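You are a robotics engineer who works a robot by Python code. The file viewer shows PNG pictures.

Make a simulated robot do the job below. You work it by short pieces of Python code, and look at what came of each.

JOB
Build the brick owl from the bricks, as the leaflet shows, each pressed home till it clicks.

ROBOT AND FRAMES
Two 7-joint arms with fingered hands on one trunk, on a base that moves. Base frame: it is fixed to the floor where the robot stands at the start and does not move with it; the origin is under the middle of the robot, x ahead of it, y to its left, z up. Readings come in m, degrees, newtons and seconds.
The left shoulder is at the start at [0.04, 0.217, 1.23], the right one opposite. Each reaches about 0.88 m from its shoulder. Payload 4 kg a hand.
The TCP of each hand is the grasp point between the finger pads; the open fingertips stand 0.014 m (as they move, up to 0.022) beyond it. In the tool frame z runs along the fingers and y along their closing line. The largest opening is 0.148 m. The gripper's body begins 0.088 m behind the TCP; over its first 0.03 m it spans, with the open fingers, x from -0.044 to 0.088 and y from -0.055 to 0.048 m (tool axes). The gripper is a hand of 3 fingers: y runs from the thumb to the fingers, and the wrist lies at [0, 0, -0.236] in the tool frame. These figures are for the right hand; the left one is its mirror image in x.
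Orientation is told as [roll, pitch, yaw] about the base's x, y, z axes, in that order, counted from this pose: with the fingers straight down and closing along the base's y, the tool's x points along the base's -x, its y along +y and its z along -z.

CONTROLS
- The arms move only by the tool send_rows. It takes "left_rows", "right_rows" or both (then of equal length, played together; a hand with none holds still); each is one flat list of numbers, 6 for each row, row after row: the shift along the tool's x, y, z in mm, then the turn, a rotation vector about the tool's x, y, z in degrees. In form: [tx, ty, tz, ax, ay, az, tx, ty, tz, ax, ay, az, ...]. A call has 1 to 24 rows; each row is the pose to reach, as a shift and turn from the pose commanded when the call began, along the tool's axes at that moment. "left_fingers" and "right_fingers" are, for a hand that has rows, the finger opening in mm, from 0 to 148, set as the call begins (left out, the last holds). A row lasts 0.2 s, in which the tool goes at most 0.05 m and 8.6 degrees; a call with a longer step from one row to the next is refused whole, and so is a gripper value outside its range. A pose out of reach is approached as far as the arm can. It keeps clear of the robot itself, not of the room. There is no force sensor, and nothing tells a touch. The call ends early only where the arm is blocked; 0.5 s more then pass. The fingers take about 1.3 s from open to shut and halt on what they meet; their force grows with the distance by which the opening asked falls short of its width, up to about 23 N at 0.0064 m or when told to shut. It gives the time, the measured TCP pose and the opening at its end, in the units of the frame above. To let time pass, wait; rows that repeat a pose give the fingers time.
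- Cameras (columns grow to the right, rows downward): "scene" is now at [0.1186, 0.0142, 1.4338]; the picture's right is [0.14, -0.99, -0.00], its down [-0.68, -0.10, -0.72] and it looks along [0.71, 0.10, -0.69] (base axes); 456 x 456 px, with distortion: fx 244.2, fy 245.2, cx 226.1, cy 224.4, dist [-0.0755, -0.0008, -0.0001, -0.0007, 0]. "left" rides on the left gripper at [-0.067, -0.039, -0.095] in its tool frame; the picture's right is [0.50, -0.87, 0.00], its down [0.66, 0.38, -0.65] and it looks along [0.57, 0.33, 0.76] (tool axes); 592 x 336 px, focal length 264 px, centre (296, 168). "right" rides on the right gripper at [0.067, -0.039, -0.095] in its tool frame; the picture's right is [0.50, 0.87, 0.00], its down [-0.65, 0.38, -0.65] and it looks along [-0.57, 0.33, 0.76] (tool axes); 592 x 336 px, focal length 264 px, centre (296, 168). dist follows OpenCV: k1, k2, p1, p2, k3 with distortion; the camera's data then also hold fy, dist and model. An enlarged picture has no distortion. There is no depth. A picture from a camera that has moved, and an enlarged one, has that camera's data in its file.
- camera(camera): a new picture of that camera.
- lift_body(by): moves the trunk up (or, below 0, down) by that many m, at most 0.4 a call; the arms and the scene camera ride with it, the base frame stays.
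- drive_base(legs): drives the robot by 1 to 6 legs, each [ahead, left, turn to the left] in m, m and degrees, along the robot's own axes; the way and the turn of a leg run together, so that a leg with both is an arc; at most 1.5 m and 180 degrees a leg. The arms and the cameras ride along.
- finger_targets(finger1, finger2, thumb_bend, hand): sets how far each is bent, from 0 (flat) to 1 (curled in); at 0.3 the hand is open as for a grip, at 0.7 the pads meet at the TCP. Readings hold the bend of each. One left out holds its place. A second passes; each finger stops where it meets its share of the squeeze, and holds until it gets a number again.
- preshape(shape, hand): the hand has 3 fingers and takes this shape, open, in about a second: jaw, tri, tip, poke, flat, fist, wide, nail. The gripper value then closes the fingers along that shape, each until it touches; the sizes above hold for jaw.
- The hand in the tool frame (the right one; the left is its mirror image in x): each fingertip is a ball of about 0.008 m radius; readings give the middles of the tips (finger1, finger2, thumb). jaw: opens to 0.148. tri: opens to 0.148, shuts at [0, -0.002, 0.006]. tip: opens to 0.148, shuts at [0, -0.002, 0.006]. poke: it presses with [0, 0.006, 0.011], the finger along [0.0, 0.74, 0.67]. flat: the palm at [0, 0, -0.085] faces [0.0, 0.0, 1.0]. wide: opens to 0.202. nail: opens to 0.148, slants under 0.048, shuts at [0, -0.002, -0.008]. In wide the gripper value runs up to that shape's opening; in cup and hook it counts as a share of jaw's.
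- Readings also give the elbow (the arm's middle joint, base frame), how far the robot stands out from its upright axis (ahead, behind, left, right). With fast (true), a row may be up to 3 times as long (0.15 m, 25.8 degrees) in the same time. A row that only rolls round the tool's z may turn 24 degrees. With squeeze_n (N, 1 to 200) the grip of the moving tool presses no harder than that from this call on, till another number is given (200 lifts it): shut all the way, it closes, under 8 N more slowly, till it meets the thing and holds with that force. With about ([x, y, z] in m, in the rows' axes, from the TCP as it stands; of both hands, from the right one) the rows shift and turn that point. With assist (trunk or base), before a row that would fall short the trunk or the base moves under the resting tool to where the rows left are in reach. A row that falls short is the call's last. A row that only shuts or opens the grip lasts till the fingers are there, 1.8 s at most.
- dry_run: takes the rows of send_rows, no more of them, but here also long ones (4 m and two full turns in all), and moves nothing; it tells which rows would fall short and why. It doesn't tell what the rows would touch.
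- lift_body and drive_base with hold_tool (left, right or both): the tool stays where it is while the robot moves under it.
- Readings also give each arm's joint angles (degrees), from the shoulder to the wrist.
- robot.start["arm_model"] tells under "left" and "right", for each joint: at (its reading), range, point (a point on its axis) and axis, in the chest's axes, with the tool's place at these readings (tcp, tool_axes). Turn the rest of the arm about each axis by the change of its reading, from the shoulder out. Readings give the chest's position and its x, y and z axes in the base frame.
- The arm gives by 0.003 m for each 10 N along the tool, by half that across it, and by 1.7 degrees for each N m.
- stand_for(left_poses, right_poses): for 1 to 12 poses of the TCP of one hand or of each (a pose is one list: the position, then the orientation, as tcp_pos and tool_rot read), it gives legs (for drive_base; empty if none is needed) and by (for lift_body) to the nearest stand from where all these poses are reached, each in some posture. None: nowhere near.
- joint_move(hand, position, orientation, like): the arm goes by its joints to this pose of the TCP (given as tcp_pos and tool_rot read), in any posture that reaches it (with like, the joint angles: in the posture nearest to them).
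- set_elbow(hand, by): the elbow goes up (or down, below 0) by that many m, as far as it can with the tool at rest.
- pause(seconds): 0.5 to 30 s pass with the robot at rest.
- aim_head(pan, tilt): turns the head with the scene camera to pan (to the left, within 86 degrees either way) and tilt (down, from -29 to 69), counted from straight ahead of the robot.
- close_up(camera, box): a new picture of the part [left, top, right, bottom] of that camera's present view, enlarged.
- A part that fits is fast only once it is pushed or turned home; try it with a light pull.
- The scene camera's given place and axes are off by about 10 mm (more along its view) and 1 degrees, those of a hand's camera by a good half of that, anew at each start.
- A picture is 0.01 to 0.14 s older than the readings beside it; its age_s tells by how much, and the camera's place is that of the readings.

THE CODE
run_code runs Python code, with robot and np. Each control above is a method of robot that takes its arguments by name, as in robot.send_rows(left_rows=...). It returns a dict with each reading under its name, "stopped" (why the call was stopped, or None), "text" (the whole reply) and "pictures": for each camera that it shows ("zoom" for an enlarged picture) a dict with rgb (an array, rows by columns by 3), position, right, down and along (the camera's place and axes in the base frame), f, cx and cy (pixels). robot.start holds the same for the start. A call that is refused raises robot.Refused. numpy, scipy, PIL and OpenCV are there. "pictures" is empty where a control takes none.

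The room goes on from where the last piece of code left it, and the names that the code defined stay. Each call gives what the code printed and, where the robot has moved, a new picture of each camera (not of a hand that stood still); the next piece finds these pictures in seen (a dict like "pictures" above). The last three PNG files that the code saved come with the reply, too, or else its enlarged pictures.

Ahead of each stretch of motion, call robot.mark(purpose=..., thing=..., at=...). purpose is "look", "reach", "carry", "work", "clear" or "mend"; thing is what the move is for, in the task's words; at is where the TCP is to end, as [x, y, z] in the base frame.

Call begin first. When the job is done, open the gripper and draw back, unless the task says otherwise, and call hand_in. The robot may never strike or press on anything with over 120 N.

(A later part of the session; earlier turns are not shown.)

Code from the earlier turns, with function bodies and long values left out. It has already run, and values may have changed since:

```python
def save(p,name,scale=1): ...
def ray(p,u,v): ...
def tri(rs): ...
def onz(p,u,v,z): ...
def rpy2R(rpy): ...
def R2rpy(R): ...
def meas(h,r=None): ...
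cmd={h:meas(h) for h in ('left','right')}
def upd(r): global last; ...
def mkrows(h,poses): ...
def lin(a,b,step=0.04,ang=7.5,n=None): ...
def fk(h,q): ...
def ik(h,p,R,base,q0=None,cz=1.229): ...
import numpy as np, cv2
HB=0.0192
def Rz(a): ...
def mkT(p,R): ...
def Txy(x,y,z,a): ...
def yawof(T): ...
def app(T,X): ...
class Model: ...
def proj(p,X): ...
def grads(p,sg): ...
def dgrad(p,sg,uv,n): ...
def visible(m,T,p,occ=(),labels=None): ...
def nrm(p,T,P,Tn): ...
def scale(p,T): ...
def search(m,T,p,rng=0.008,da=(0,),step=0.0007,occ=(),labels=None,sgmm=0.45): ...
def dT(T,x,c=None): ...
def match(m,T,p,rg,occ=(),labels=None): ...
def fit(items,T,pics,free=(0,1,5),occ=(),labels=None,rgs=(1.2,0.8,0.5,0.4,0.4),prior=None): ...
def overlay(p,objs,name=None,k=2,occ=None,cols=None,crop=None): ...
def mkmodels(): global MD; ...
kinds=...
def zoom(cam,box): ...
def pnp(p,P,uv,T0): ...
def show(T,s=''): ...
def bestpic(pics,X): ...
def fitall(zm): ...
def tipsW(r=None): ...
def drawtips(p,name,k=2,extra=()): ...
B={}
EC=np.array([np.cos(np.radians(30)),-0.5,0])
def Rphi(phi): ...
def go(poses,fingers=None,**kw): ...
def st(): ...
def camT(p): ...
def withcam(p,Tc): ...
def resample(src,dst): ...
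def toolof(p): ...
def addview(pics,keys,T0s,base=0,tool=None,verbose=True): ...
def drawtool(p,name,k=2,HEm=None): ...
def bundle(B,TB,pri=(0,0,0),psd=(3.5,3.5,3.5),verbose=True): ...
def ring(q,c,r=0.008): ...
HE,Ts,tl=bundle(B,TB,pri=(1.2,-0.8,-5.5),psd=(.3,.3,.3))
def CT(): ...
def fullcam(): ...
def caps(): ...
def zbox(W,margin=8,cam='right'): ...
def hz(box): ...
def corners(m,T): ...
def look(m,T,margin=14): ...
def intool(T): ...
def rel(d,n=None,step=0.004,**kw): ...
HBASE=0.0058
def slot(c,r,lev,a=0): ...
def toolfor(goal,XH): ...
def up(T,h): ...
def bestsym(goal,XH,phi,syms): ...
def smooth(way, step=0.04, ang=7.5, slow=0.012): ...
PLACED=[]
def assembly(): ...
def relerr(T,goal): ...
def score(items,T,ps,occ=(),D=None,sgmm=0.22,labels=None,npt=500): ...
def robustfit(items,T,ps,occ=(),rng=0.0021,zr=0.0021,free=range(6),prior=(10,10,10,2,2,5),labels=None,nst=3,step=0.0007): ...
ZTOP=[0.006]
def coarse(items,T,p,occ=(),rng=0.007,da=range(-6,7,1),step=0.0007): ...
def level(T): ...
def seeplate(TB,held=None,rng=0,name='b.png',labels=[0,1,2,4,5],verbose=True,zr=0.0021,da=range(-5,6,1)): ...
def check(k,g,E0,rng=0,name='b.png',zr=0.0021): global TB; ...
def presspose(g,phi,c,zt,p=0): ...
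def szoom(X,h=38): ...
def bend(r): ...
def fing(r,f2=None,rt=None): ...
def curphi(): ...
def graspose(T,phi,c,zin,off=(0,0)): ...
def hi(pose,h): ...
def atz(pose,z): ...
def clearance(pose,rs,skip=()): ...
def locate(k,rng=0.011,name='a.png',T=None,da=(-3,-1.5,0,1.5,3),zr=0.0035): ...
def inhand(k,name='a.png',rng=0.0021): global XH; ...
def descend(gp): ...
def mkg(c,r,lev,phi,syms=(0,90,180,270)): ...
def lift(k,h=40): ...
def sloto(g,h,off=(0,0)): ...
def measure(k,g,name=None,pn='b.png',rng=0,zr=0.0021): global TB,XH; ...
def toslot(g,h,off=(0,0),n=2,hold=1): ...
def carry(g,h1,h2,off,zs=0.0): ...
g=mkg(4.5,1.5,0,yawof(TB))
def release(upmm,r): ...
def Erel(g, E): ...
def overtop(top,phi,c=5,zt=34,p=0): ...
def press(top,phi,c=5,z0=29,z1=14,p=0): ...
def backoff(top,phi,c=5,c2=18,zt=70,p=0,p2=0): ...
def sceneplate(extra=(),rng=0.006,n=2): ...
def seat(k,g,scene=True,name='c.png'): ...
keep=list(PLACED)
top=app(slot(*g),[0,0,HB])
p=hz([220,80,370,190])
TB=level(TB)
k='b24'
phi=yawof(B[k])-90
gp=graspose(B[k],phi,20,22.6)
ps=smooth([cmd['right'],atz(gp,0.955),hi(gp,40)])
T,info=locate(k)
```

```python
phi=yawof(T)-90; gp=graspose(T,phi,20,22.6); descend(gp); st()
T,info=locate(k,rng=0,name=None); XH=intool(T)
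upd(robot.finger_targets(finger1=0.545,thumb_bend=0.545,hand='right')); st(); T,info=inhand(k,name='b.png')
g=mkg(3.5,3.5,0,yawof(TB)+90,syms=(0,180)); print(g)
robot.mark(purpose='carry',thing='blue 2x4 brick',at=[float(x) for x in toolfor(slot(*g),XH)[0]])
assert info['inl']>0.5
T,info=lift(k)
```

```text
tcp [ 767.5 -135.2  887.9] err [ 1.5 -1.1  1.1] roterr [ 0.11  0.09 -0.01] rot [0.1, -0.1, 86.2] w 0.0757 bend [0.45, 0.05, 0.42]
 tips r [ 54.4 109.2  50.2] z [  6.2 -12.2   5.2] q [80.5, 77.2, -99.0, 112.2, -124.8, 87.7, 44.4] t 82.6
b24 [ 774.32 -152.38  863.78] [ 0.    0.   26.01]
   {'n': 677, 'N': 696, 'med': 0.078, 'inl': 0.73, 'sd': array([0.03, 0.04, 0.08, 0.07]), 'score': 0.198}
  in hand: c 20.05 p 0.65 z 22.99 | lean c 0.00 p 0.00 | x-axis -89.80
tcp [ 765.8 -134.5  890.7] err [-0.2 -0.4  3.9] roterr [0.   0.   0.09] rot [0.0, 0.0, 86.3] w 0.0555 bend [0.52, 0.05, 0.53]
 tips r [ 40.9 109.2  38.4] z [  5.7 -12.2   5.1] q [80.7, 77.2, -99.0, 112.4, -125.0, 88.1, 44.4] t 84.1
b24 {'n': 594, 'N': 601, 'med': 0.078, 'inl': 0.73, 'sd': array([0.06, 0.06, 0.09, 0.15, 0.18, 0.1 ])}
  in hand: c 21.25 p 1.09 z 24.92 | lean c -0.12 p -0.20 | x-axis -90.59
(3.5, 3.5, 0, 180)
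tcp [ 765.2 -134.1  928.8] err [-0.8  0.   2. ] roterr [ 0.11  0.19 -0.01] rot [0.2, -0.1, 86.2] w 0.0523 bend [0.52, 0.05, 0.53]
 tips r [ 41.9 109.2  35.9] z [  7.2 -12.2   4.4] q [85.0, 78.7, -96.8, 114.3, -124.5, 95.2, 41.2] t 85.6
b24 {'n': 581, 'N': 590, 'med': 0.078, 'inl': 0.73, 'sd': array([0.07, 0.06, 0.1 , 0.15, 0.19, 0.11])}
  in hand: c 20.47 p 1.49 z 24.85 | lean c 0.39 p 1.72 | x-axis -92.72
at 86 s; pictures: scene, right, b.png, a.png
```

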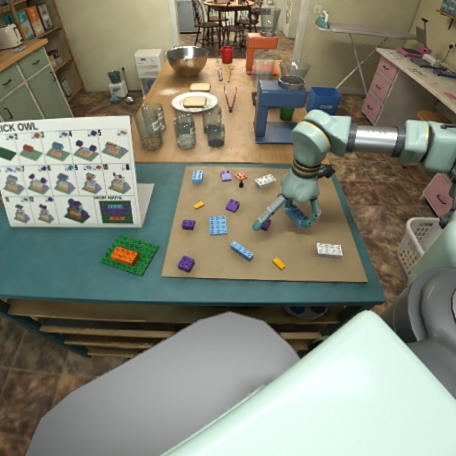

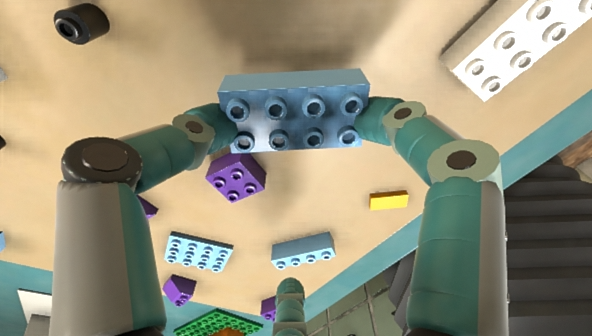

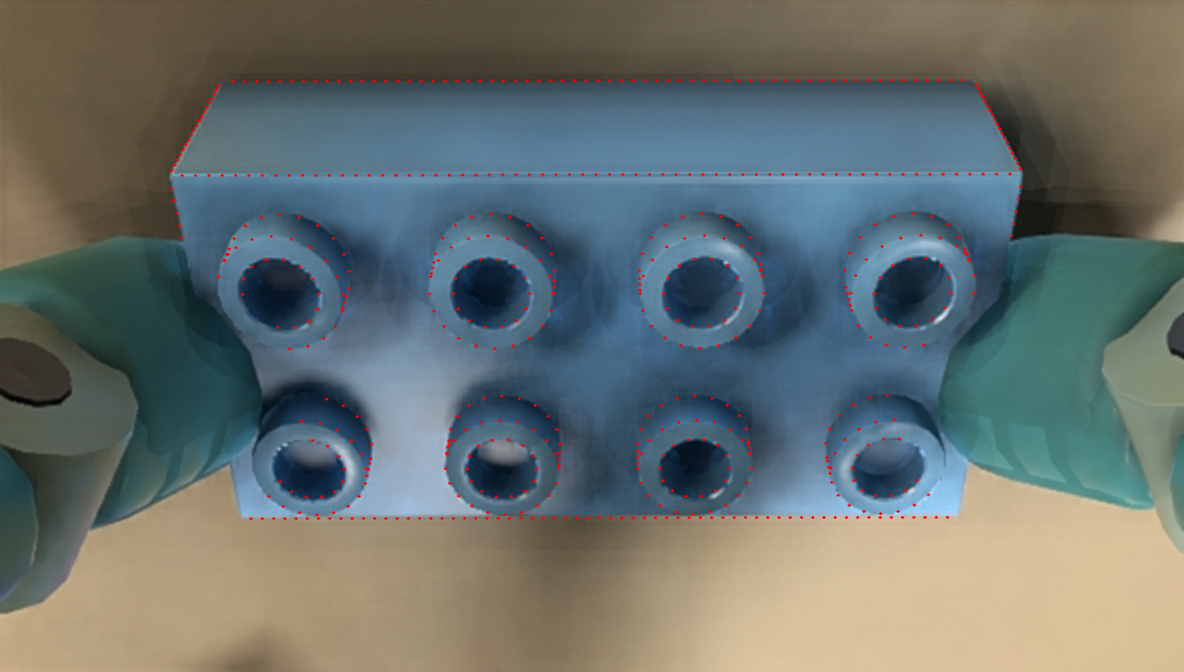

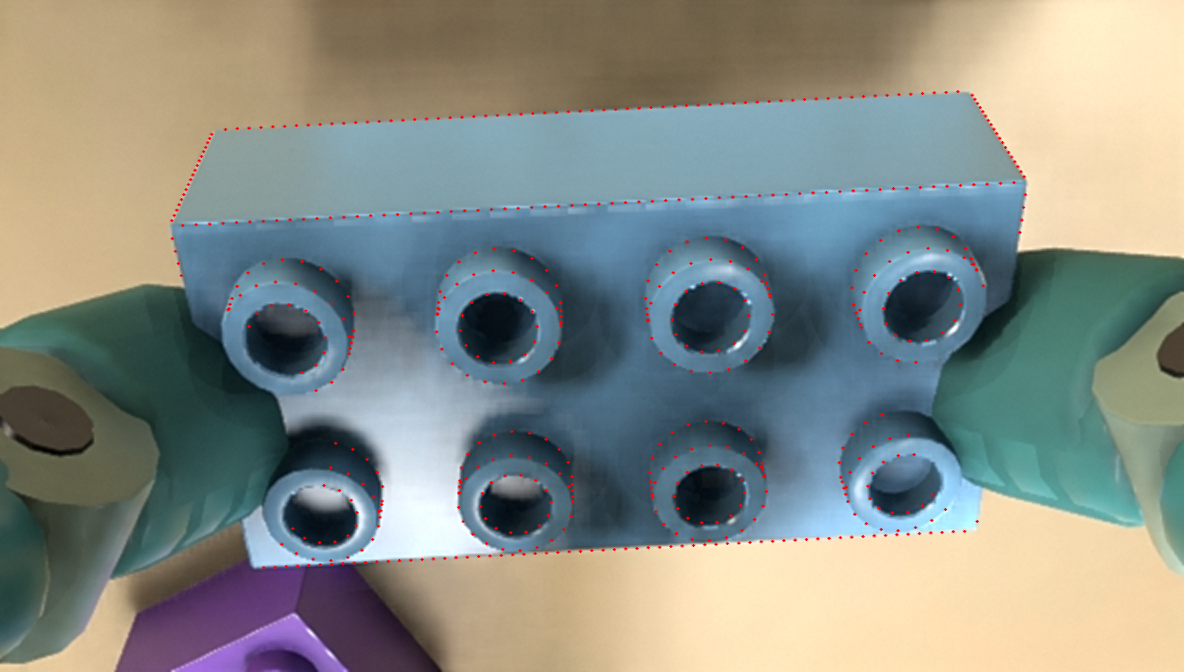

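```python
carry(g,45,14,(0,5)); st()
T,E=measure(k,g,rng=0.008)
```

```text
tcp [697.6 304.  901.2] err [ 0.1 -1.2  0.7] roterr [-0.17 -0.12  0.03] rot [1.3, 1.4, 127.8] w 0.0523 bend [0.52, 0.05, 0.53]
 tips r [ 41.9 109.2  35.9] z [  7.2 -12.2   4.4] q [85.9, 9.8, -100.0, 75.7, -120.1, 96.2, 29.3] t 89.9
b24 {'n': 577, 'N': 590, 'med': 0.061, 'inl': 0.81, 'sd': array([0.05, 0.06, 0.09, 0.17, 0.14, 0.1 ])}
  in hand: c 20.81 p 1.39 z 24.57 | lean c 0.28 p 1.74 | x-axis -92.71
plate [693.02 300.91 856.25] [   0.02    0.04 -109.29]
   {'n': 1488, 'N': 1539, 'med': 0.088, 'inl': 0.73, 'sd': array([0.03, 0.02, 0.04, 0.05, 0.06, 0.03]), 'score': 0.258}
  brick vs slot (plate axes): mm [-2.37  7.68 14.1 ] deg [ 0.09 -0.02 -0.23]
at 90 s; pictures: scene, right, b.png
```

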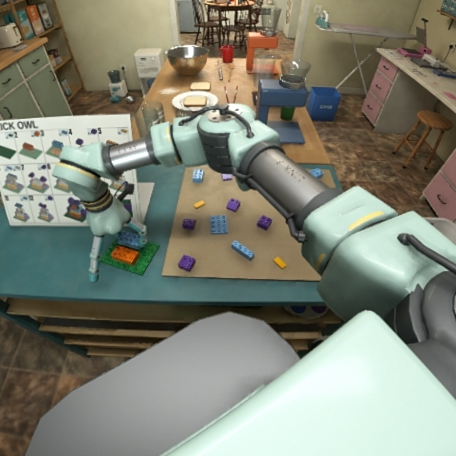

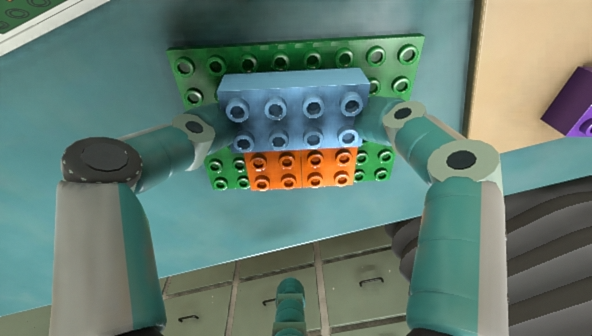

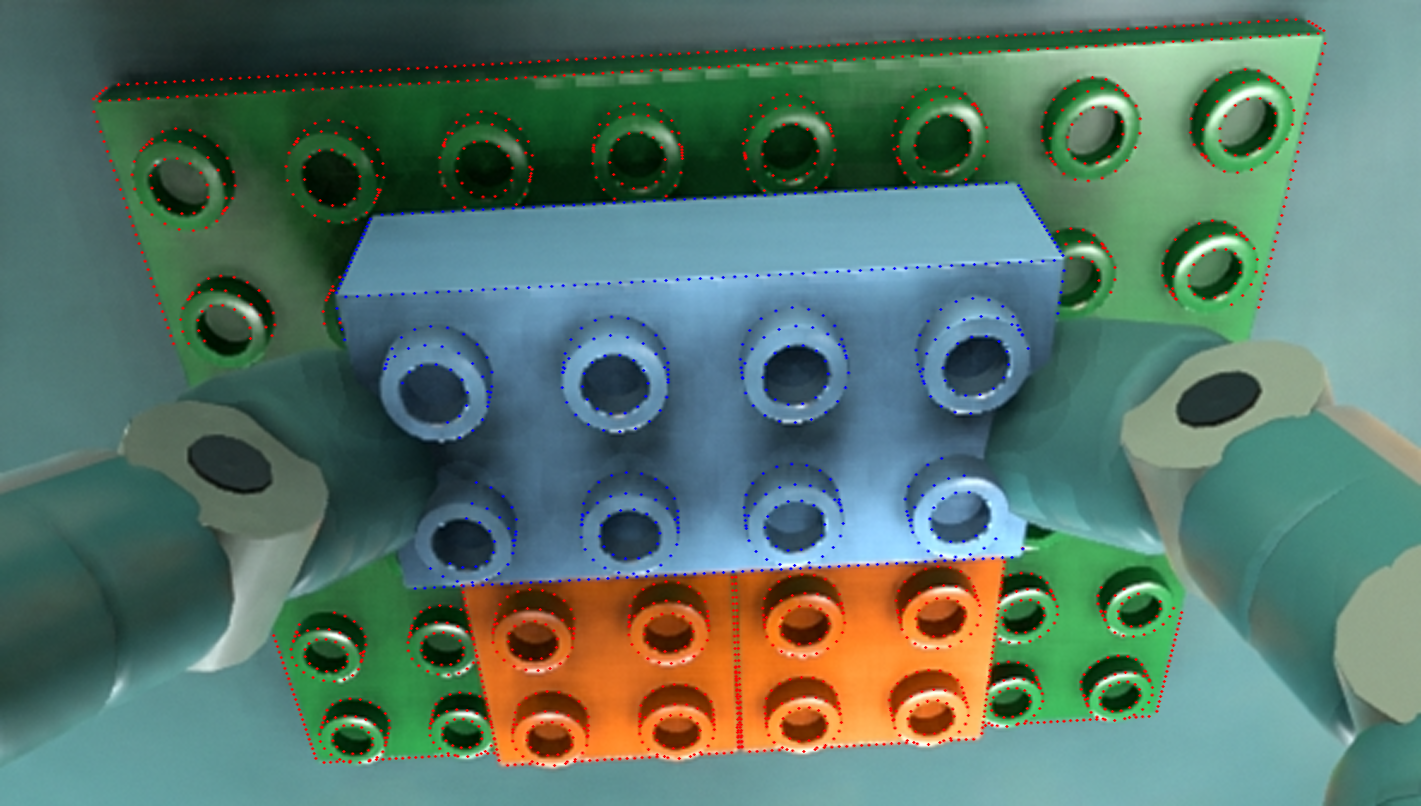

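```python
sh=EC*0.00236; HE[:3,3]+=sh; XH[:3,3]+=sh; TB[:3,3]+=CT()[:3,:3]@sh
for kk in B:
    if kk not in dict(PLACED): B[kk][:3,3]+=[-0.0007,-0.0005,0]
toslot(g,5.8,(0.5,-0.4),n=3); st()
T,E=measure(k,g,pn=None)
```

```text
tcp [689.  304.1 894.2] err [ 0.  -1.   1.9] roterr [-0.21 -0.2  -0.2 ] rot [1.3, 1.4, 127.8] w 0.0523 bend [0.52, 0.05, 0.53]
 tips r [ 41.9 109.2  35.9] z [  7.2 -12.2   4.4] q [85.1, 9.6, -100.2, 77.0, -120.8, 95.6, 31.1] t 91.1
b24 {'n': 586, 'N': 596, 'med': 0.075, 'inl': 0.83, 'sd': array([0.05, 0.06, 0.09, 0.18, 0.14, 0.1 ])}
  in hand: c 23.26 p 1.39 z 24.51 | lean c 0.18 p 1.70 | x-axis -92.78
plate [695.17 299.73 855.78] [  -0.02    0.   -109.08]
   {'n': 1498, 'N': 1543, 'med': 0.097, 'inl': 0.69, 'sd': array([0.03, 0.02, 0.04, 0.05, 0.07, 0.02]), 'score': 0.26}
  brick vs slot (plate axes): mm [ 0.28 -0.37  6.36] deg [ 0.14 -0.01 -0.14]
at 91 s; pictures: scene, right, 317_zoom.png, 318_zoom.png, 319_zoom.png
```

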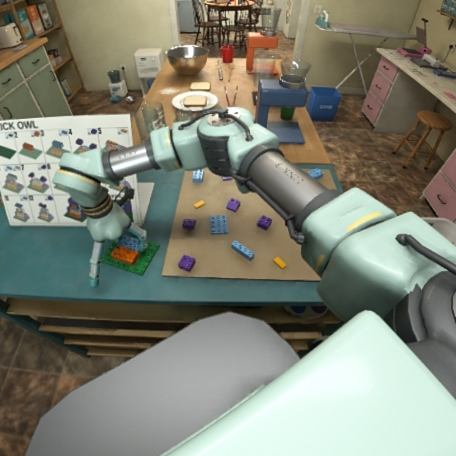

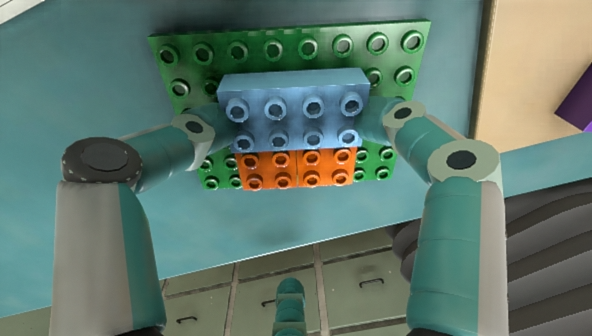

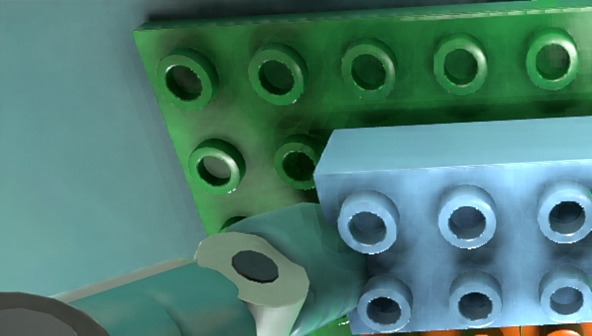

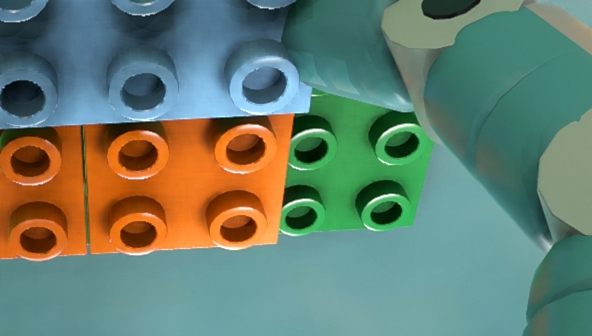

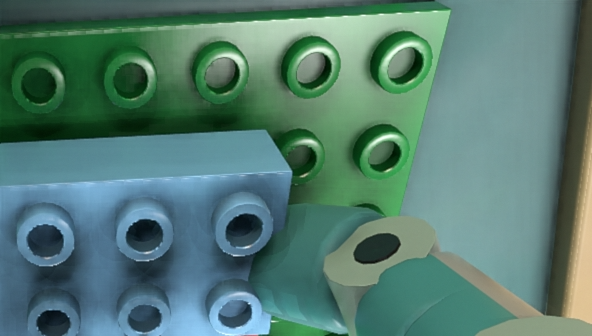

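```python
robot.mark(purpose='work',thing='blue 2x4 brick',at=[float(x) for x in toolfor(slot(*g),XH)[0]])
TB0=TB.copy()
go([toolfor(sloto(g,h),XH) for h in (5.6,4.6,2.5,0,-2,-2)]); st()
TB=up(TB,-3); T,E=measure(k,g,zr=0.0035); print('force ~',(TB0[2,3]-TB[2,3])/0.0003)
```

```text
tcp [689.5 304.8 890. ] err [ 0.1 -0.3  6. ] roterr [-0.09 -0.06  0.06] rot [1.4, 1.1, 128.2] w 0.0523 bend [0.52, 0.05, 0.53]
 tips r [ 42.9 109.2  34.8] z [  5.9 -12.2   4.8] q [84.6, 9.5, -100.3, 76.1, -120.8, 95.2, 30.3] t 92.7
b24 {'n': 586, 'N': 597, 'med': 0.071, 'inl': 0.78, 'sd': array([0.05, 0.06, 0.09, 0.18, 0.14, 0.1 ])}
  in hand: c 23.10 p 1.88 z 23.43 | lean c -0.51 p 2.02 | x-axis -92.45
plate [694.84 299.46 851.67] [  -0.17    0.11 -109.46]
   {'n': 1525, 'N': 1574, 'med': 0.093, 'inl': 0.69, 'sd': array([0.03, 0.02, 0.04, 0.05, 0.06, 0.02]), 'score': 0.252}
  brick vs slot (plate axes): mm [-0.03  0.01  3.25] deg [0.86 0.19 0.04]
force ~ 13.721295778058586
at 93 s; pictures: scene, right, b.png
```

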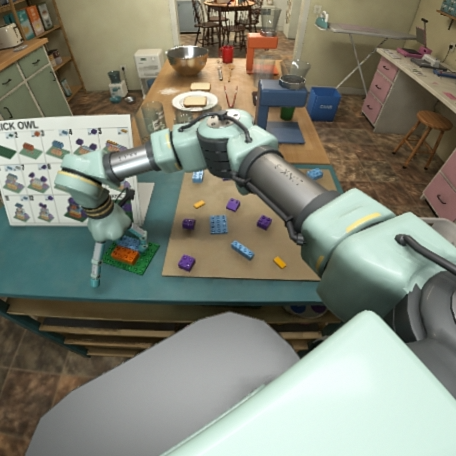

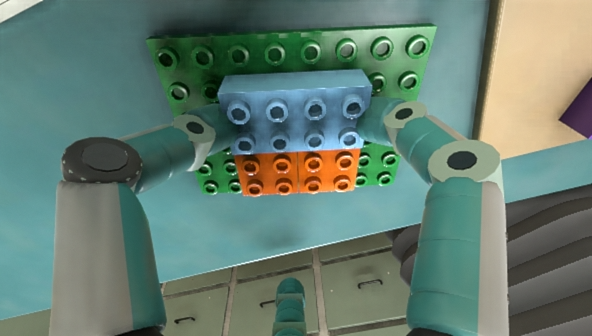

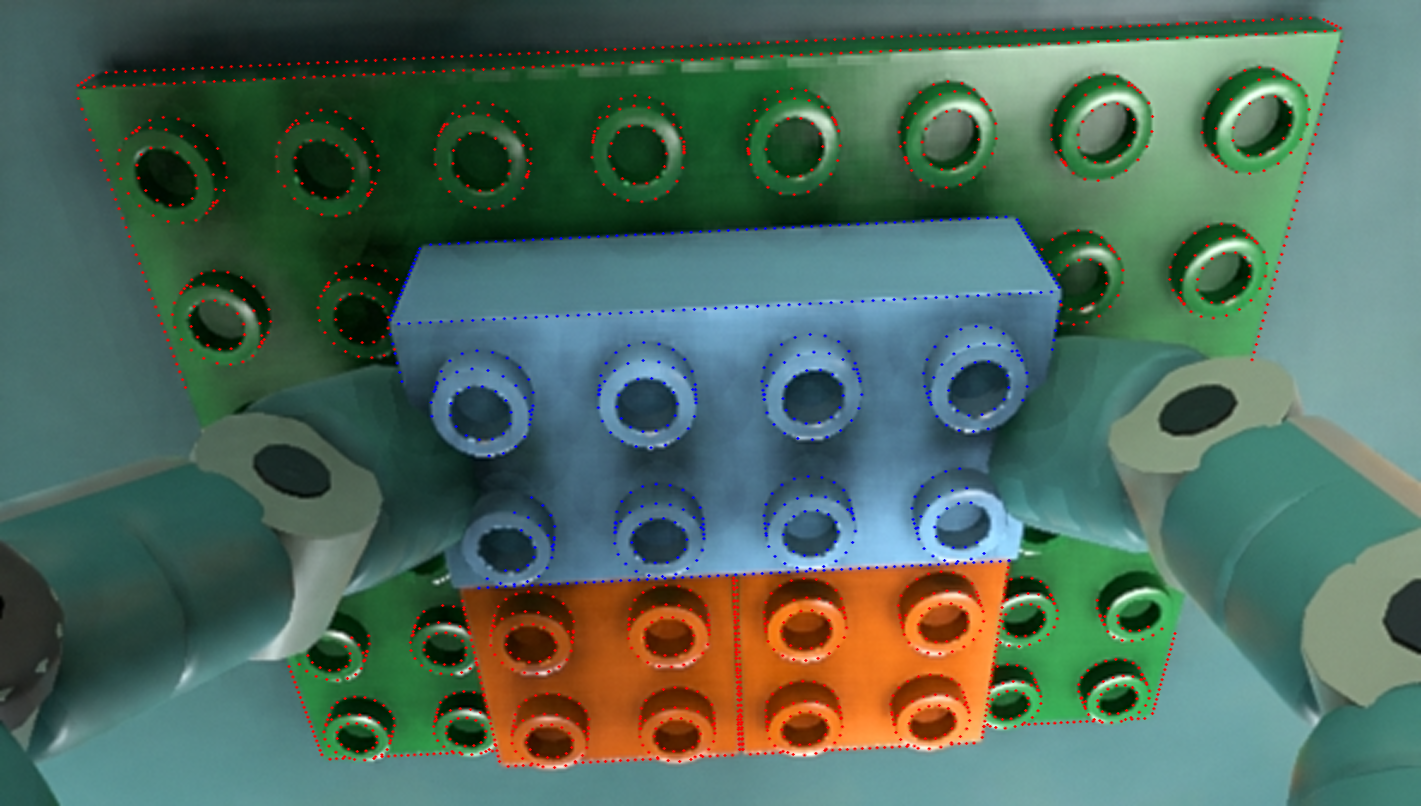

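```python
release(4.4,51); TB=level(TB0); phi=yawof(TB)+90
top=app(slot(*g),[0,0,HB]); overtop(top,phi,c=4.3)
fing(8)
E=check(k,g,Txy(0,0,0.003,0),rng=0.006,name=None); TB=level(TB); TB0=TB.copy(); st()
phi=yawof(TB)+90; top=app(slot(*g),[0,0,HB])
press(top,phi,c=4.3,z1=11); st()
TB=up(TB0,-9); E=check(k,g,Txy(0,0,0.001,0),zr=0.0042); print('force ~',(TB0[2,3]-TB[2,3])/0.0003); intool(slot(*g)@E@Txy(0,0,HB,0))
```

```text
plate [697.13 300.31 855.84] [   0.13    0.04 -109.48]
   {'n': 1014, 'N': 1043, 'med': 0.078, 'inl': 0.73, 'sd': array([0.04, 0.02, 0.06, 0.07, 0.09, 0.03]), 'score': 0.255}
b24 {'n': 380, 'N': 394, 'med': 0.056, 'inl': 0.84, 'sd': array([0.07, 0.09, 0.15, 0.25, 0.18, 0.14]), 'score': 0.247}
  brick vs slot: mm [-0.03  0.06  3.11] deg [-1.09 -0.02  0.07]
tcp [704.7 294.3 916.5] err [-1.5 -1.6  1.7] roterr [-0.07  0.08  0.18] rot [0.1, 0.0, 131.1] w 0.0048 bend [0.66, 0.05, 0.7]
 tips r [ 15.2 109.2   7.7] z [  7.5 -12.2   6.1] q [87.4, 12.9, -99.5, 79.2, -119.4, 95.2, 26.7] t 97.6
tcp [709.  296.2 905.4] err [ 0.8 -0.2 13.6] roterr [ 0.3  -0.66 -0.12] rot [-0.7, 0.2, 130.4] w 0.0001 bend [0.7, 0.05, 0.72]
 tips r [  8.3 109.2   7.4] z [  5.8 -12.2   5.4] q [86.1, 12.4, -99.8, 77.4, -120.2, 93.8, 26.9] t 99.9
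plate [694.3  299.04 844.52] [  -0.48   -0.44 -109.29]
   {'n': 1176, 'N': 1190, 'med': 0.074, 'inl': 0.8, 'sd': array([0.03, 0.02, 0.05, 0.07, 0.08, 0.03]), 'score': 0.255}
b24 {'n': 310, 'N': 329, 'med': 0.057, 'inl': 0.79, 'sd': array([0.08, 0.1 , 0.17, 0.29, 0.19, 0.17]), 'score': 0.229}
  brick vs slot: mm [-0.11  0.17  1.75] deg [2.07 2.37 0.1 ]
force ~ 37.75678319926978
  in hand: c 2.81 p 1.20 z 20.75 | lean c 2.54 p -2.82 | x-axis -90.36
at 100 s; pictures: scene, right, b.png
```

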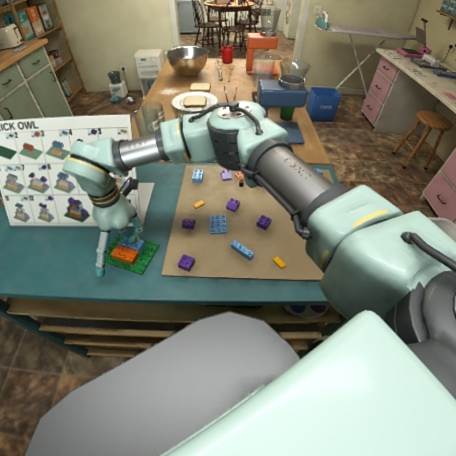

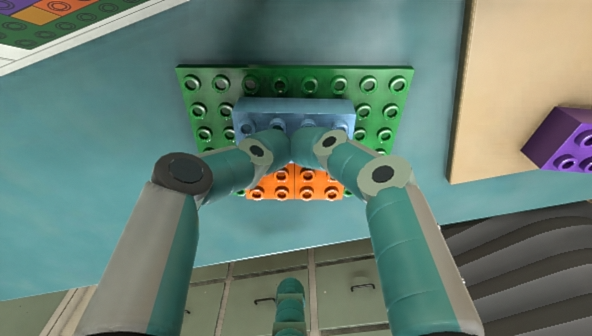

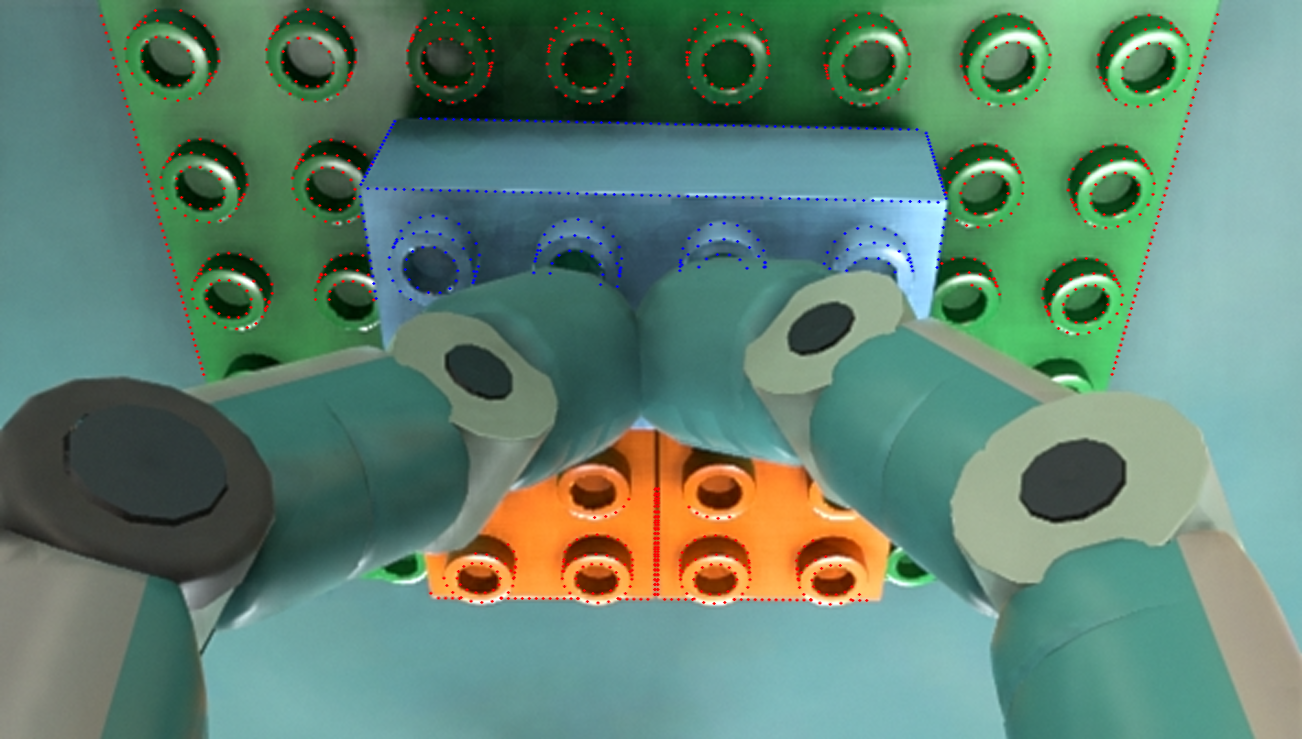

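```python
def more(d,step=0.003):
    a=cmd['right']; b=(a[0]+[0,0,-d*1e-3],a[1]); return go(lin(a,b,step=step)+[b,b])
more(6); st()
TB=up(TB,-4.5); E=check(k,g,Txy(0,0,0.001,0),zr=0.0035); print('force ~',(TB0[2,3]-TB[2,3])/0.0003); intool(slot(*g)@E@Txy(0,0,HB,0))
```

```text
tcp [709.6 296.3 902.2] err [ 1.4 -0.1 16.4] roterr [ 0.44 -0.67 -0.12] rot [-0.8, 0.1, 130.4] w 0.0001 bend [0.7, 0.05, 0.72]
 tips r [  8.5 109.2   6.2] z [  4.7 -12.2   4.2] q [85.8, 12.3, -99.9, 77.2, -120.4, 93.5, 27.0] t 101.6
plate [693.98 298.2  840.93] [  -0.6    -0.64 -109.33]
   {'n': 1144, 'N': 1173, 'med': 0.076, 'inl': 0.79, 'sd': array([0.04, 0.02, 0.05, 0.07, 0.08, 0.04]), 'score': 0.254}
b24 {'n': 298, 'N': 331, 'med': 0.051, 'inl': 0.77, 'sd': array([0.08, 0.1 , 0.16, 0.31, 0.19, 0.19]), 'score': 0.218}
  brick vs slot: mm [-0.06  0.14 -0.16] deg [-0.44  0.21  0.13]
force ~ 49.717133453965154
  in hand: c 2.02 p 2.71 z 20.24 | lean c 0.16 p -0.84 | x-axis -90.28
at 102 s; pictures: scene, b.png
```

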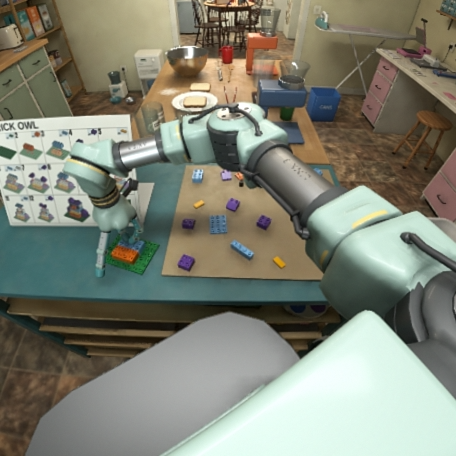

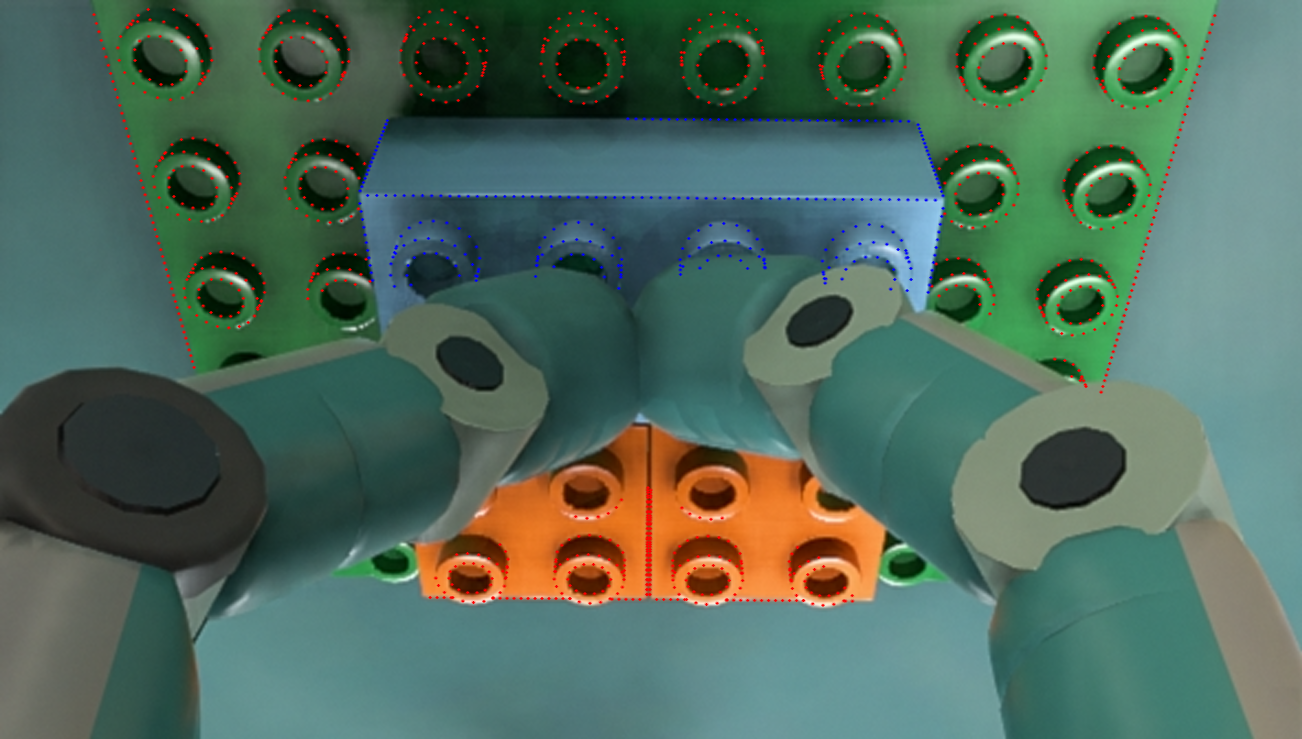

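```python
robot.mark(purpose='clear',thing='blue 2x4 brick',at=[float(x) for x in top+[0,0,0.07]])
backoff(top,phi,c=4.3,c2=20)
TB=TB0.copy(); E=check(k,g,np.eye(4),rng=0.007); seat(k,g)
```

```text
plate [697.71 301.91 855.49] [   0.28    0.18 -109.31]
   {'n': 1916, 'N': 1993, 'med': 0.067, 'inl': 0.75, 'sd': array([0.02, 0.02, 0.05, 0.05, 0.07, 0.02]), 'score': 0.286}
b24 {'n': 690, 'N': 698, 'med': 0.085, 'inl': 0.79, 'sd': array([0.06, 0.07, 0.13, 0.21, 0.14, 0.09]), 'score': 0.275}
  brick vs slot: mm [-0.09  0.19 -0.5 ] deg [0.15 0.24 0.11]
scene plate 0.111 0.61 [-0.0048  0.0017  0.0176]
  seat hand z -0.08 corners [-0.09 -0.1  -0.06 -0.07] n 687 med 0.098
  seat scene z -0.12 corners [-0.04 -0.03 -0.22 -0.2 ] n 1192 med 0.116
  seat both z -0.07 corners [-0.03 -0.05 -0.1  -0.12] n 1877 med 0.107
at 104 s; pictures: scene, right, b.png, c.png
```

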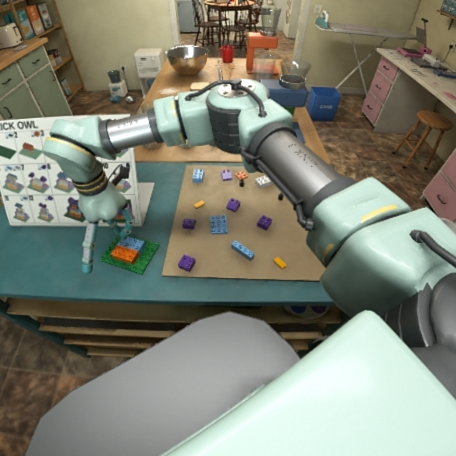

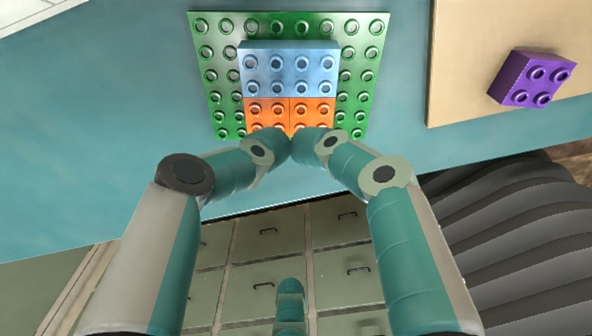

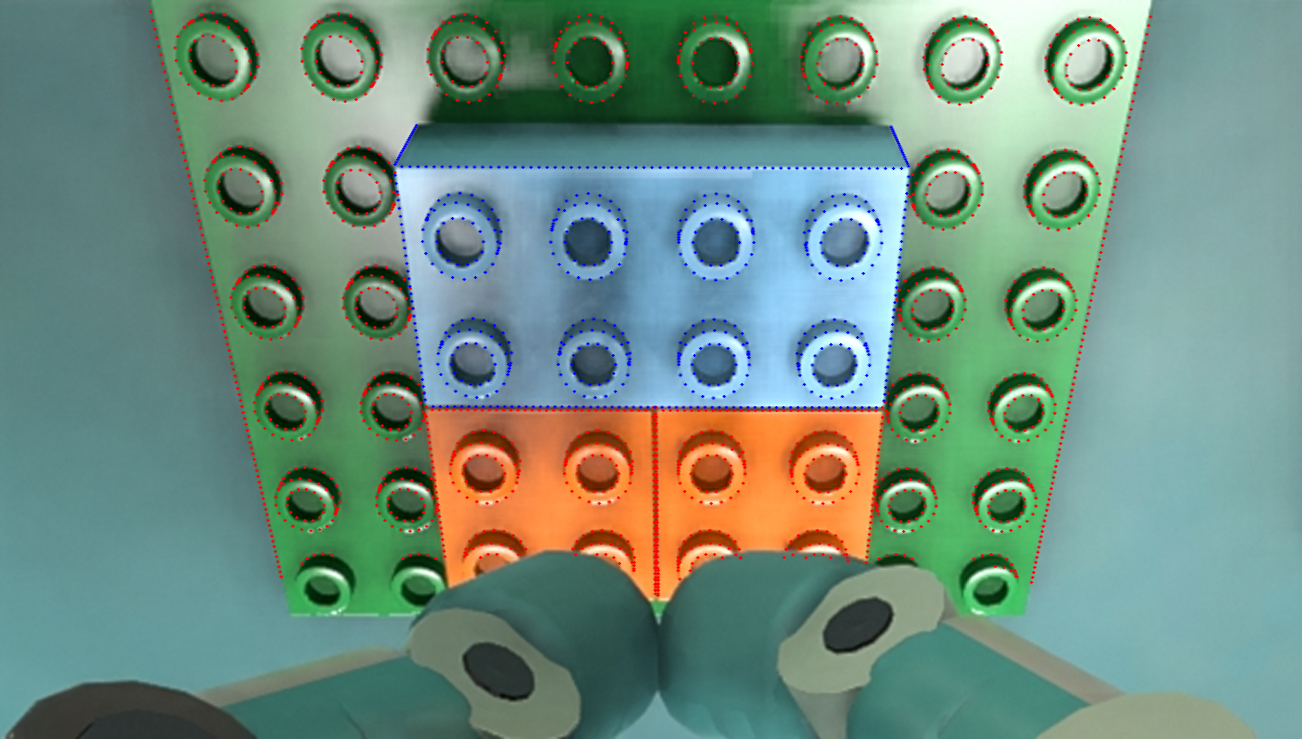

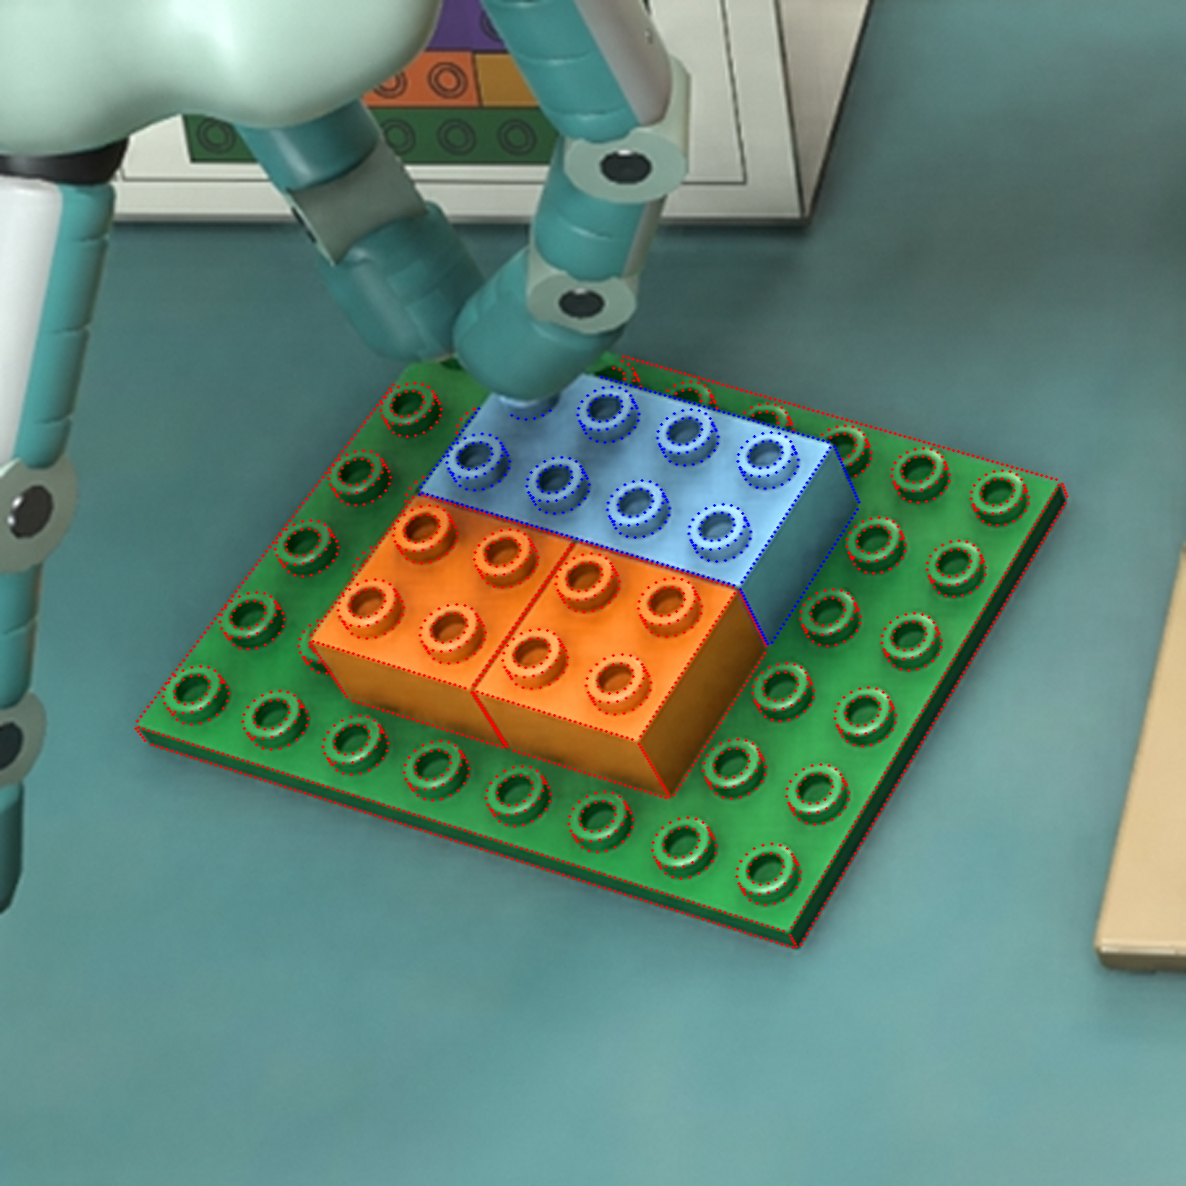

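```python
src13=r'''
def done(k,g):
    global TB
    PLACED.append((k,np.linalg.inv(TB)@slot(*g))); TB=level(TB); ZTOP[0]=max(ZTOP[0],HBASE+g[2]*HB+MD[kinds[k]].h)
def nearphi(T,want,step=90,base=0):
    y=yawof(T)+base; return y+step*round((want-y)/step)
def reach(k,thing,phi,c,zin,ro,zs=0.955,off=(0,0),via=None):
    gp=graspose(B[k],phi,c,zin,off); print('phi',round(phi,1),clearance(gp,[(ro,6),(109,-12),(ro,6)],skip=[k]))
    robot.mark(purpose='reach',thing=thing,at=[float(x) for x in gp[0]])
    fing(ro); a=cmd['right']; way=[a]+(via or [])+[atz(gp,max(zs,gp[0][2]+0.05)),hi(gp,40)]
    ps=smooth(way); go(ps+[ps[-1]]); st()
    T,info=locate(k); intool(T); return info
def grab(k,phi,c,zin,b,off=(0,0),tol=1.8):
    global XH
    gp=graspose(B[k],phi,c,zin,off); descend(gp); st()
    T,info=locate(k,rng=0,name=None); XH=intool(T)
    g2=graspose(T,phi,c,zin,off); e=(g2[0]-gp[0])*1000
    if np.abs(e).max()>tol: print('correct',e); go([g2,g2]); T,info=locate(k,rng=0,name=None); XH=intool(T)
    upd(robot.finger_targets(finger1=b,thumb_bend=b,hand='right')); st(); return inhand(k,name='b.png')
'''
exec(src13)
done(k,g)
k='p22b'; phi=nearphi(B[k],-20)
info=reach(k,'purple 2x2 brick',phi,11.8,23.2,34)
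assert info['inl']>0.6
phi=nearphi(B[k],-20); T,info=grab(k,phi,11.8,23.2,0.64)
g=mkg(0.5,3.5,0,yawof(TB)+180); print(g)
robot.mark(purpose='carry',thing='purple 2x2 brick',at=[float(x) for x in toolfor(slot(*g),XH)[0]])
assert info['inl']>0.5
T,info=lift(k)
```

```text
phi -24.3 [(76.7, 'b14'), (208.0, 'b14'), (78.2, 'slopeD')]
tcp [642.5 145.7 932.2] err [ 0.1 -1.8  4.1] roterr [0.1  0.2  0.22] rot [0.1, -0.2, 125.9] w 0.046 bend [0.55, 0.05, 0.55]
 tips r [ 35.4 109.2  34.6] z [  6.  -12.2   6.7] q [88.5, 34.6, -99.7, 119.2, -126.0, 97.4, 49.5] t 106.7
p22b [652.82 143.97 862.55] [ 0.    0.   65.25]
   {'n': 385, 'N': 399, 'med': 0.088, 'inl': 0.72, 'sd': array([0.09, 0.05, 0.22, 0.14]), 'score': 0.224}
  in hand: c 10.95 p -1.03 z 65.57 | lean c 0.00 p 0.00 | x-axis -89.57
tcp [641.6 147.4 888.4] err [-0.5 -1.5  2.6] roterr [-0.03  0.22  0.15] rot [0.2, -0.1, 125.4] w 0.046 bend [0.55, 0.05, 0.55]
 tips r [ 35.4 109.2  34.6] z [  6.  -12.2   6.7] q [83.6, 33.7, -101.7, 117.1, -130.1, 94.3, 51.2] t 107.9
p22b [653.43 144.53 863.32] [ 0.    0.   65.44]
   {'n': 378, 'N': 397, 'med': 0.087, 'inl': 0.71, 'sd': array([0.1 , 0.05, 0.16, 0.14]), 'score': 0.206}
  in hand: c 12.11 p -0.76 z 22.44 | lean c 0.00 p 0.00 | x-axis -90.19
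tcp [641.8 147.7 888.3] err [-0.3 -1.2  2.5] roterr [-0.03  0.22  0.15] rot [0.2, -0.1, 125.4] w 0.0212 bend [0.62, 0.05, 0.64]
 tips r [ 21.6 109.2  18.7] z [  7.2 -12.2   6.4] q [83.6, 33.7, -101.7, 117.0, -130.2, 94.3, 51.2] t 109.4
p22b {'n': 297, 'N': 301, 'med': 0.09, 'inl': 0.77, 'sd': array([0.14, 0.11, 0.18, 0.29, 0.22, 0.21])}
  in hand: c 11.23 p 0.17 z 21.97 | lean c -1.16 p 2.14 | x-axis -90.39
(0.5, 3.5, 0, -90)
tcp [641.7 148.5 927.9] err [-0.4 -0.4  2.1] roterr [-0.03  0.22  0.15] rot [0.2, -0.1, 125.4] w 0.021 bend [0.62, 0.05, 0.64]
 tips r [ 23.1 109.2  17.4] z [  7.  -12.2   6.4] q [87.9, 34.3, -99.6, 118.9, -126.5, 97.5, 50.1] t 110.8
p22b {'n': 282, 'N': 291, 'med': 0.084, 'inl': 0.78, 'sd': array([0.13, 0.11, 0.17, 0.3 , 0.21, 0.22])}
  in hand: c 11.61 p 0.65 z 22.60 | lean c -1.61 p 3.15 | x-axis -94.24
at 111 s; pictures: scene, right, b.png, a.png
```

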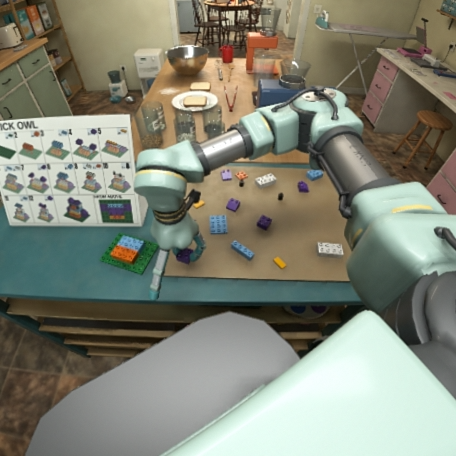

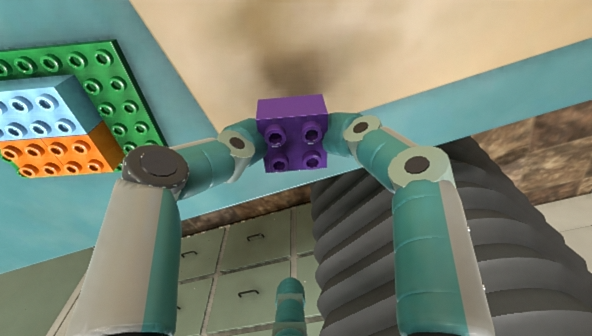

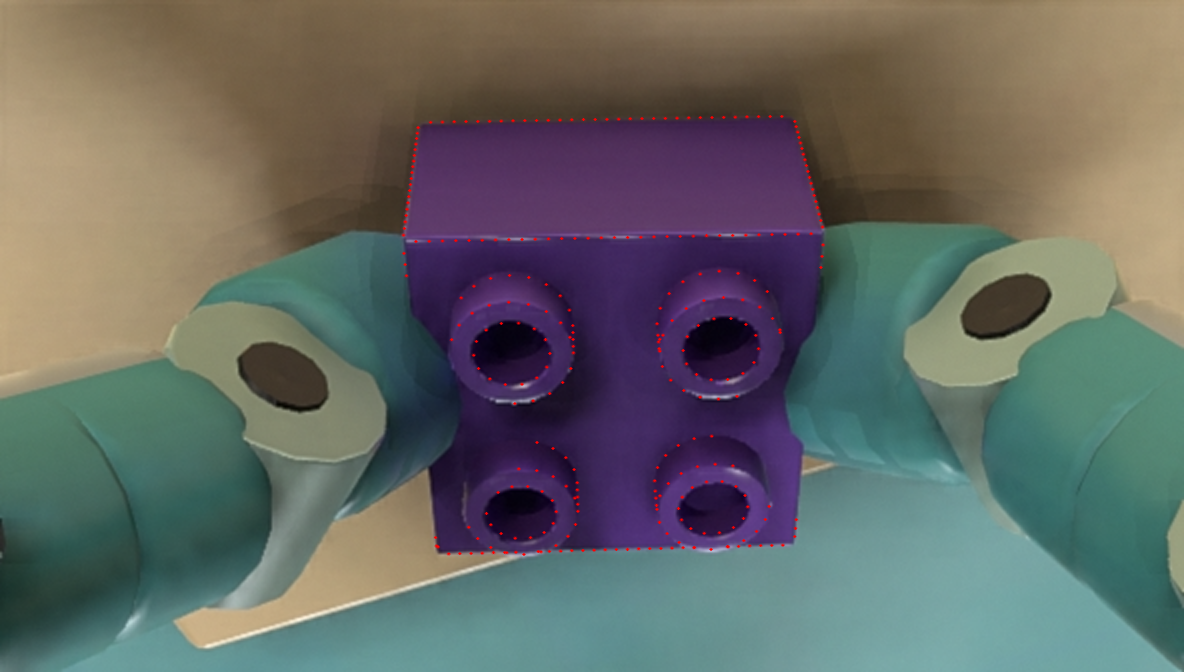

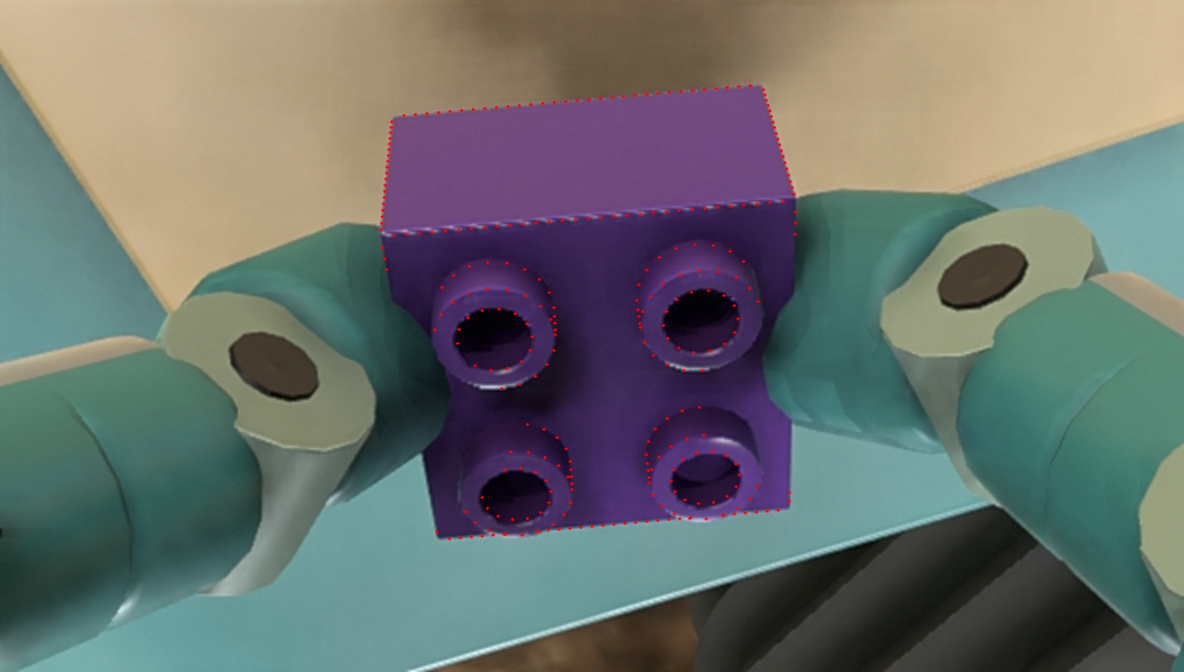

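```python
carry(g,45,14,(-5,0)); st()
T,E=measure(k,g,rng=0.008)
```

```text
tcp [723.3 335.7 900.8] err [-0.9 -1.6  2.7] roterr [-0.08  0.17 -0.2 ] rot [3.5, 0.0, -143.7] w 0.021 bend [0.61, 0.05, 0.64]
 tips r [ 23.1 109.2  17.4] z [  7.  -12.2   6.4] q [90.6, 1.9, -111.1, 61.7, -107.5, 88.4, -63.8] t 114.3
p22b {'n': 289, 'N': 297, 'med': 0.063, 'inl': 0.85, 'sd': array([0.11, 0.13, 0.17, 0.22, 0.29, 0.23])}
  in hand: c 12.11 p 0.61 z 21.96 | lean c -1.36 p 3.32 | x-axis -94.18
plate [697.56 302.36 855.39] [   0.26    0.27 -109.21]
   {'n': 2662, 'N': 2718, 'med': 0.088, 'inl': 0.75, 'sd': array([0.02, 0.04, 0.04, 0.03, 0.04, 0.02]), 'score': 0.298}
  brick vs slot (plate axes): mm [-5.21  0.43 14.39] deg [-0.45 -0.51 -0.16]
at 114 s; pictures: scene, right, b.png
```

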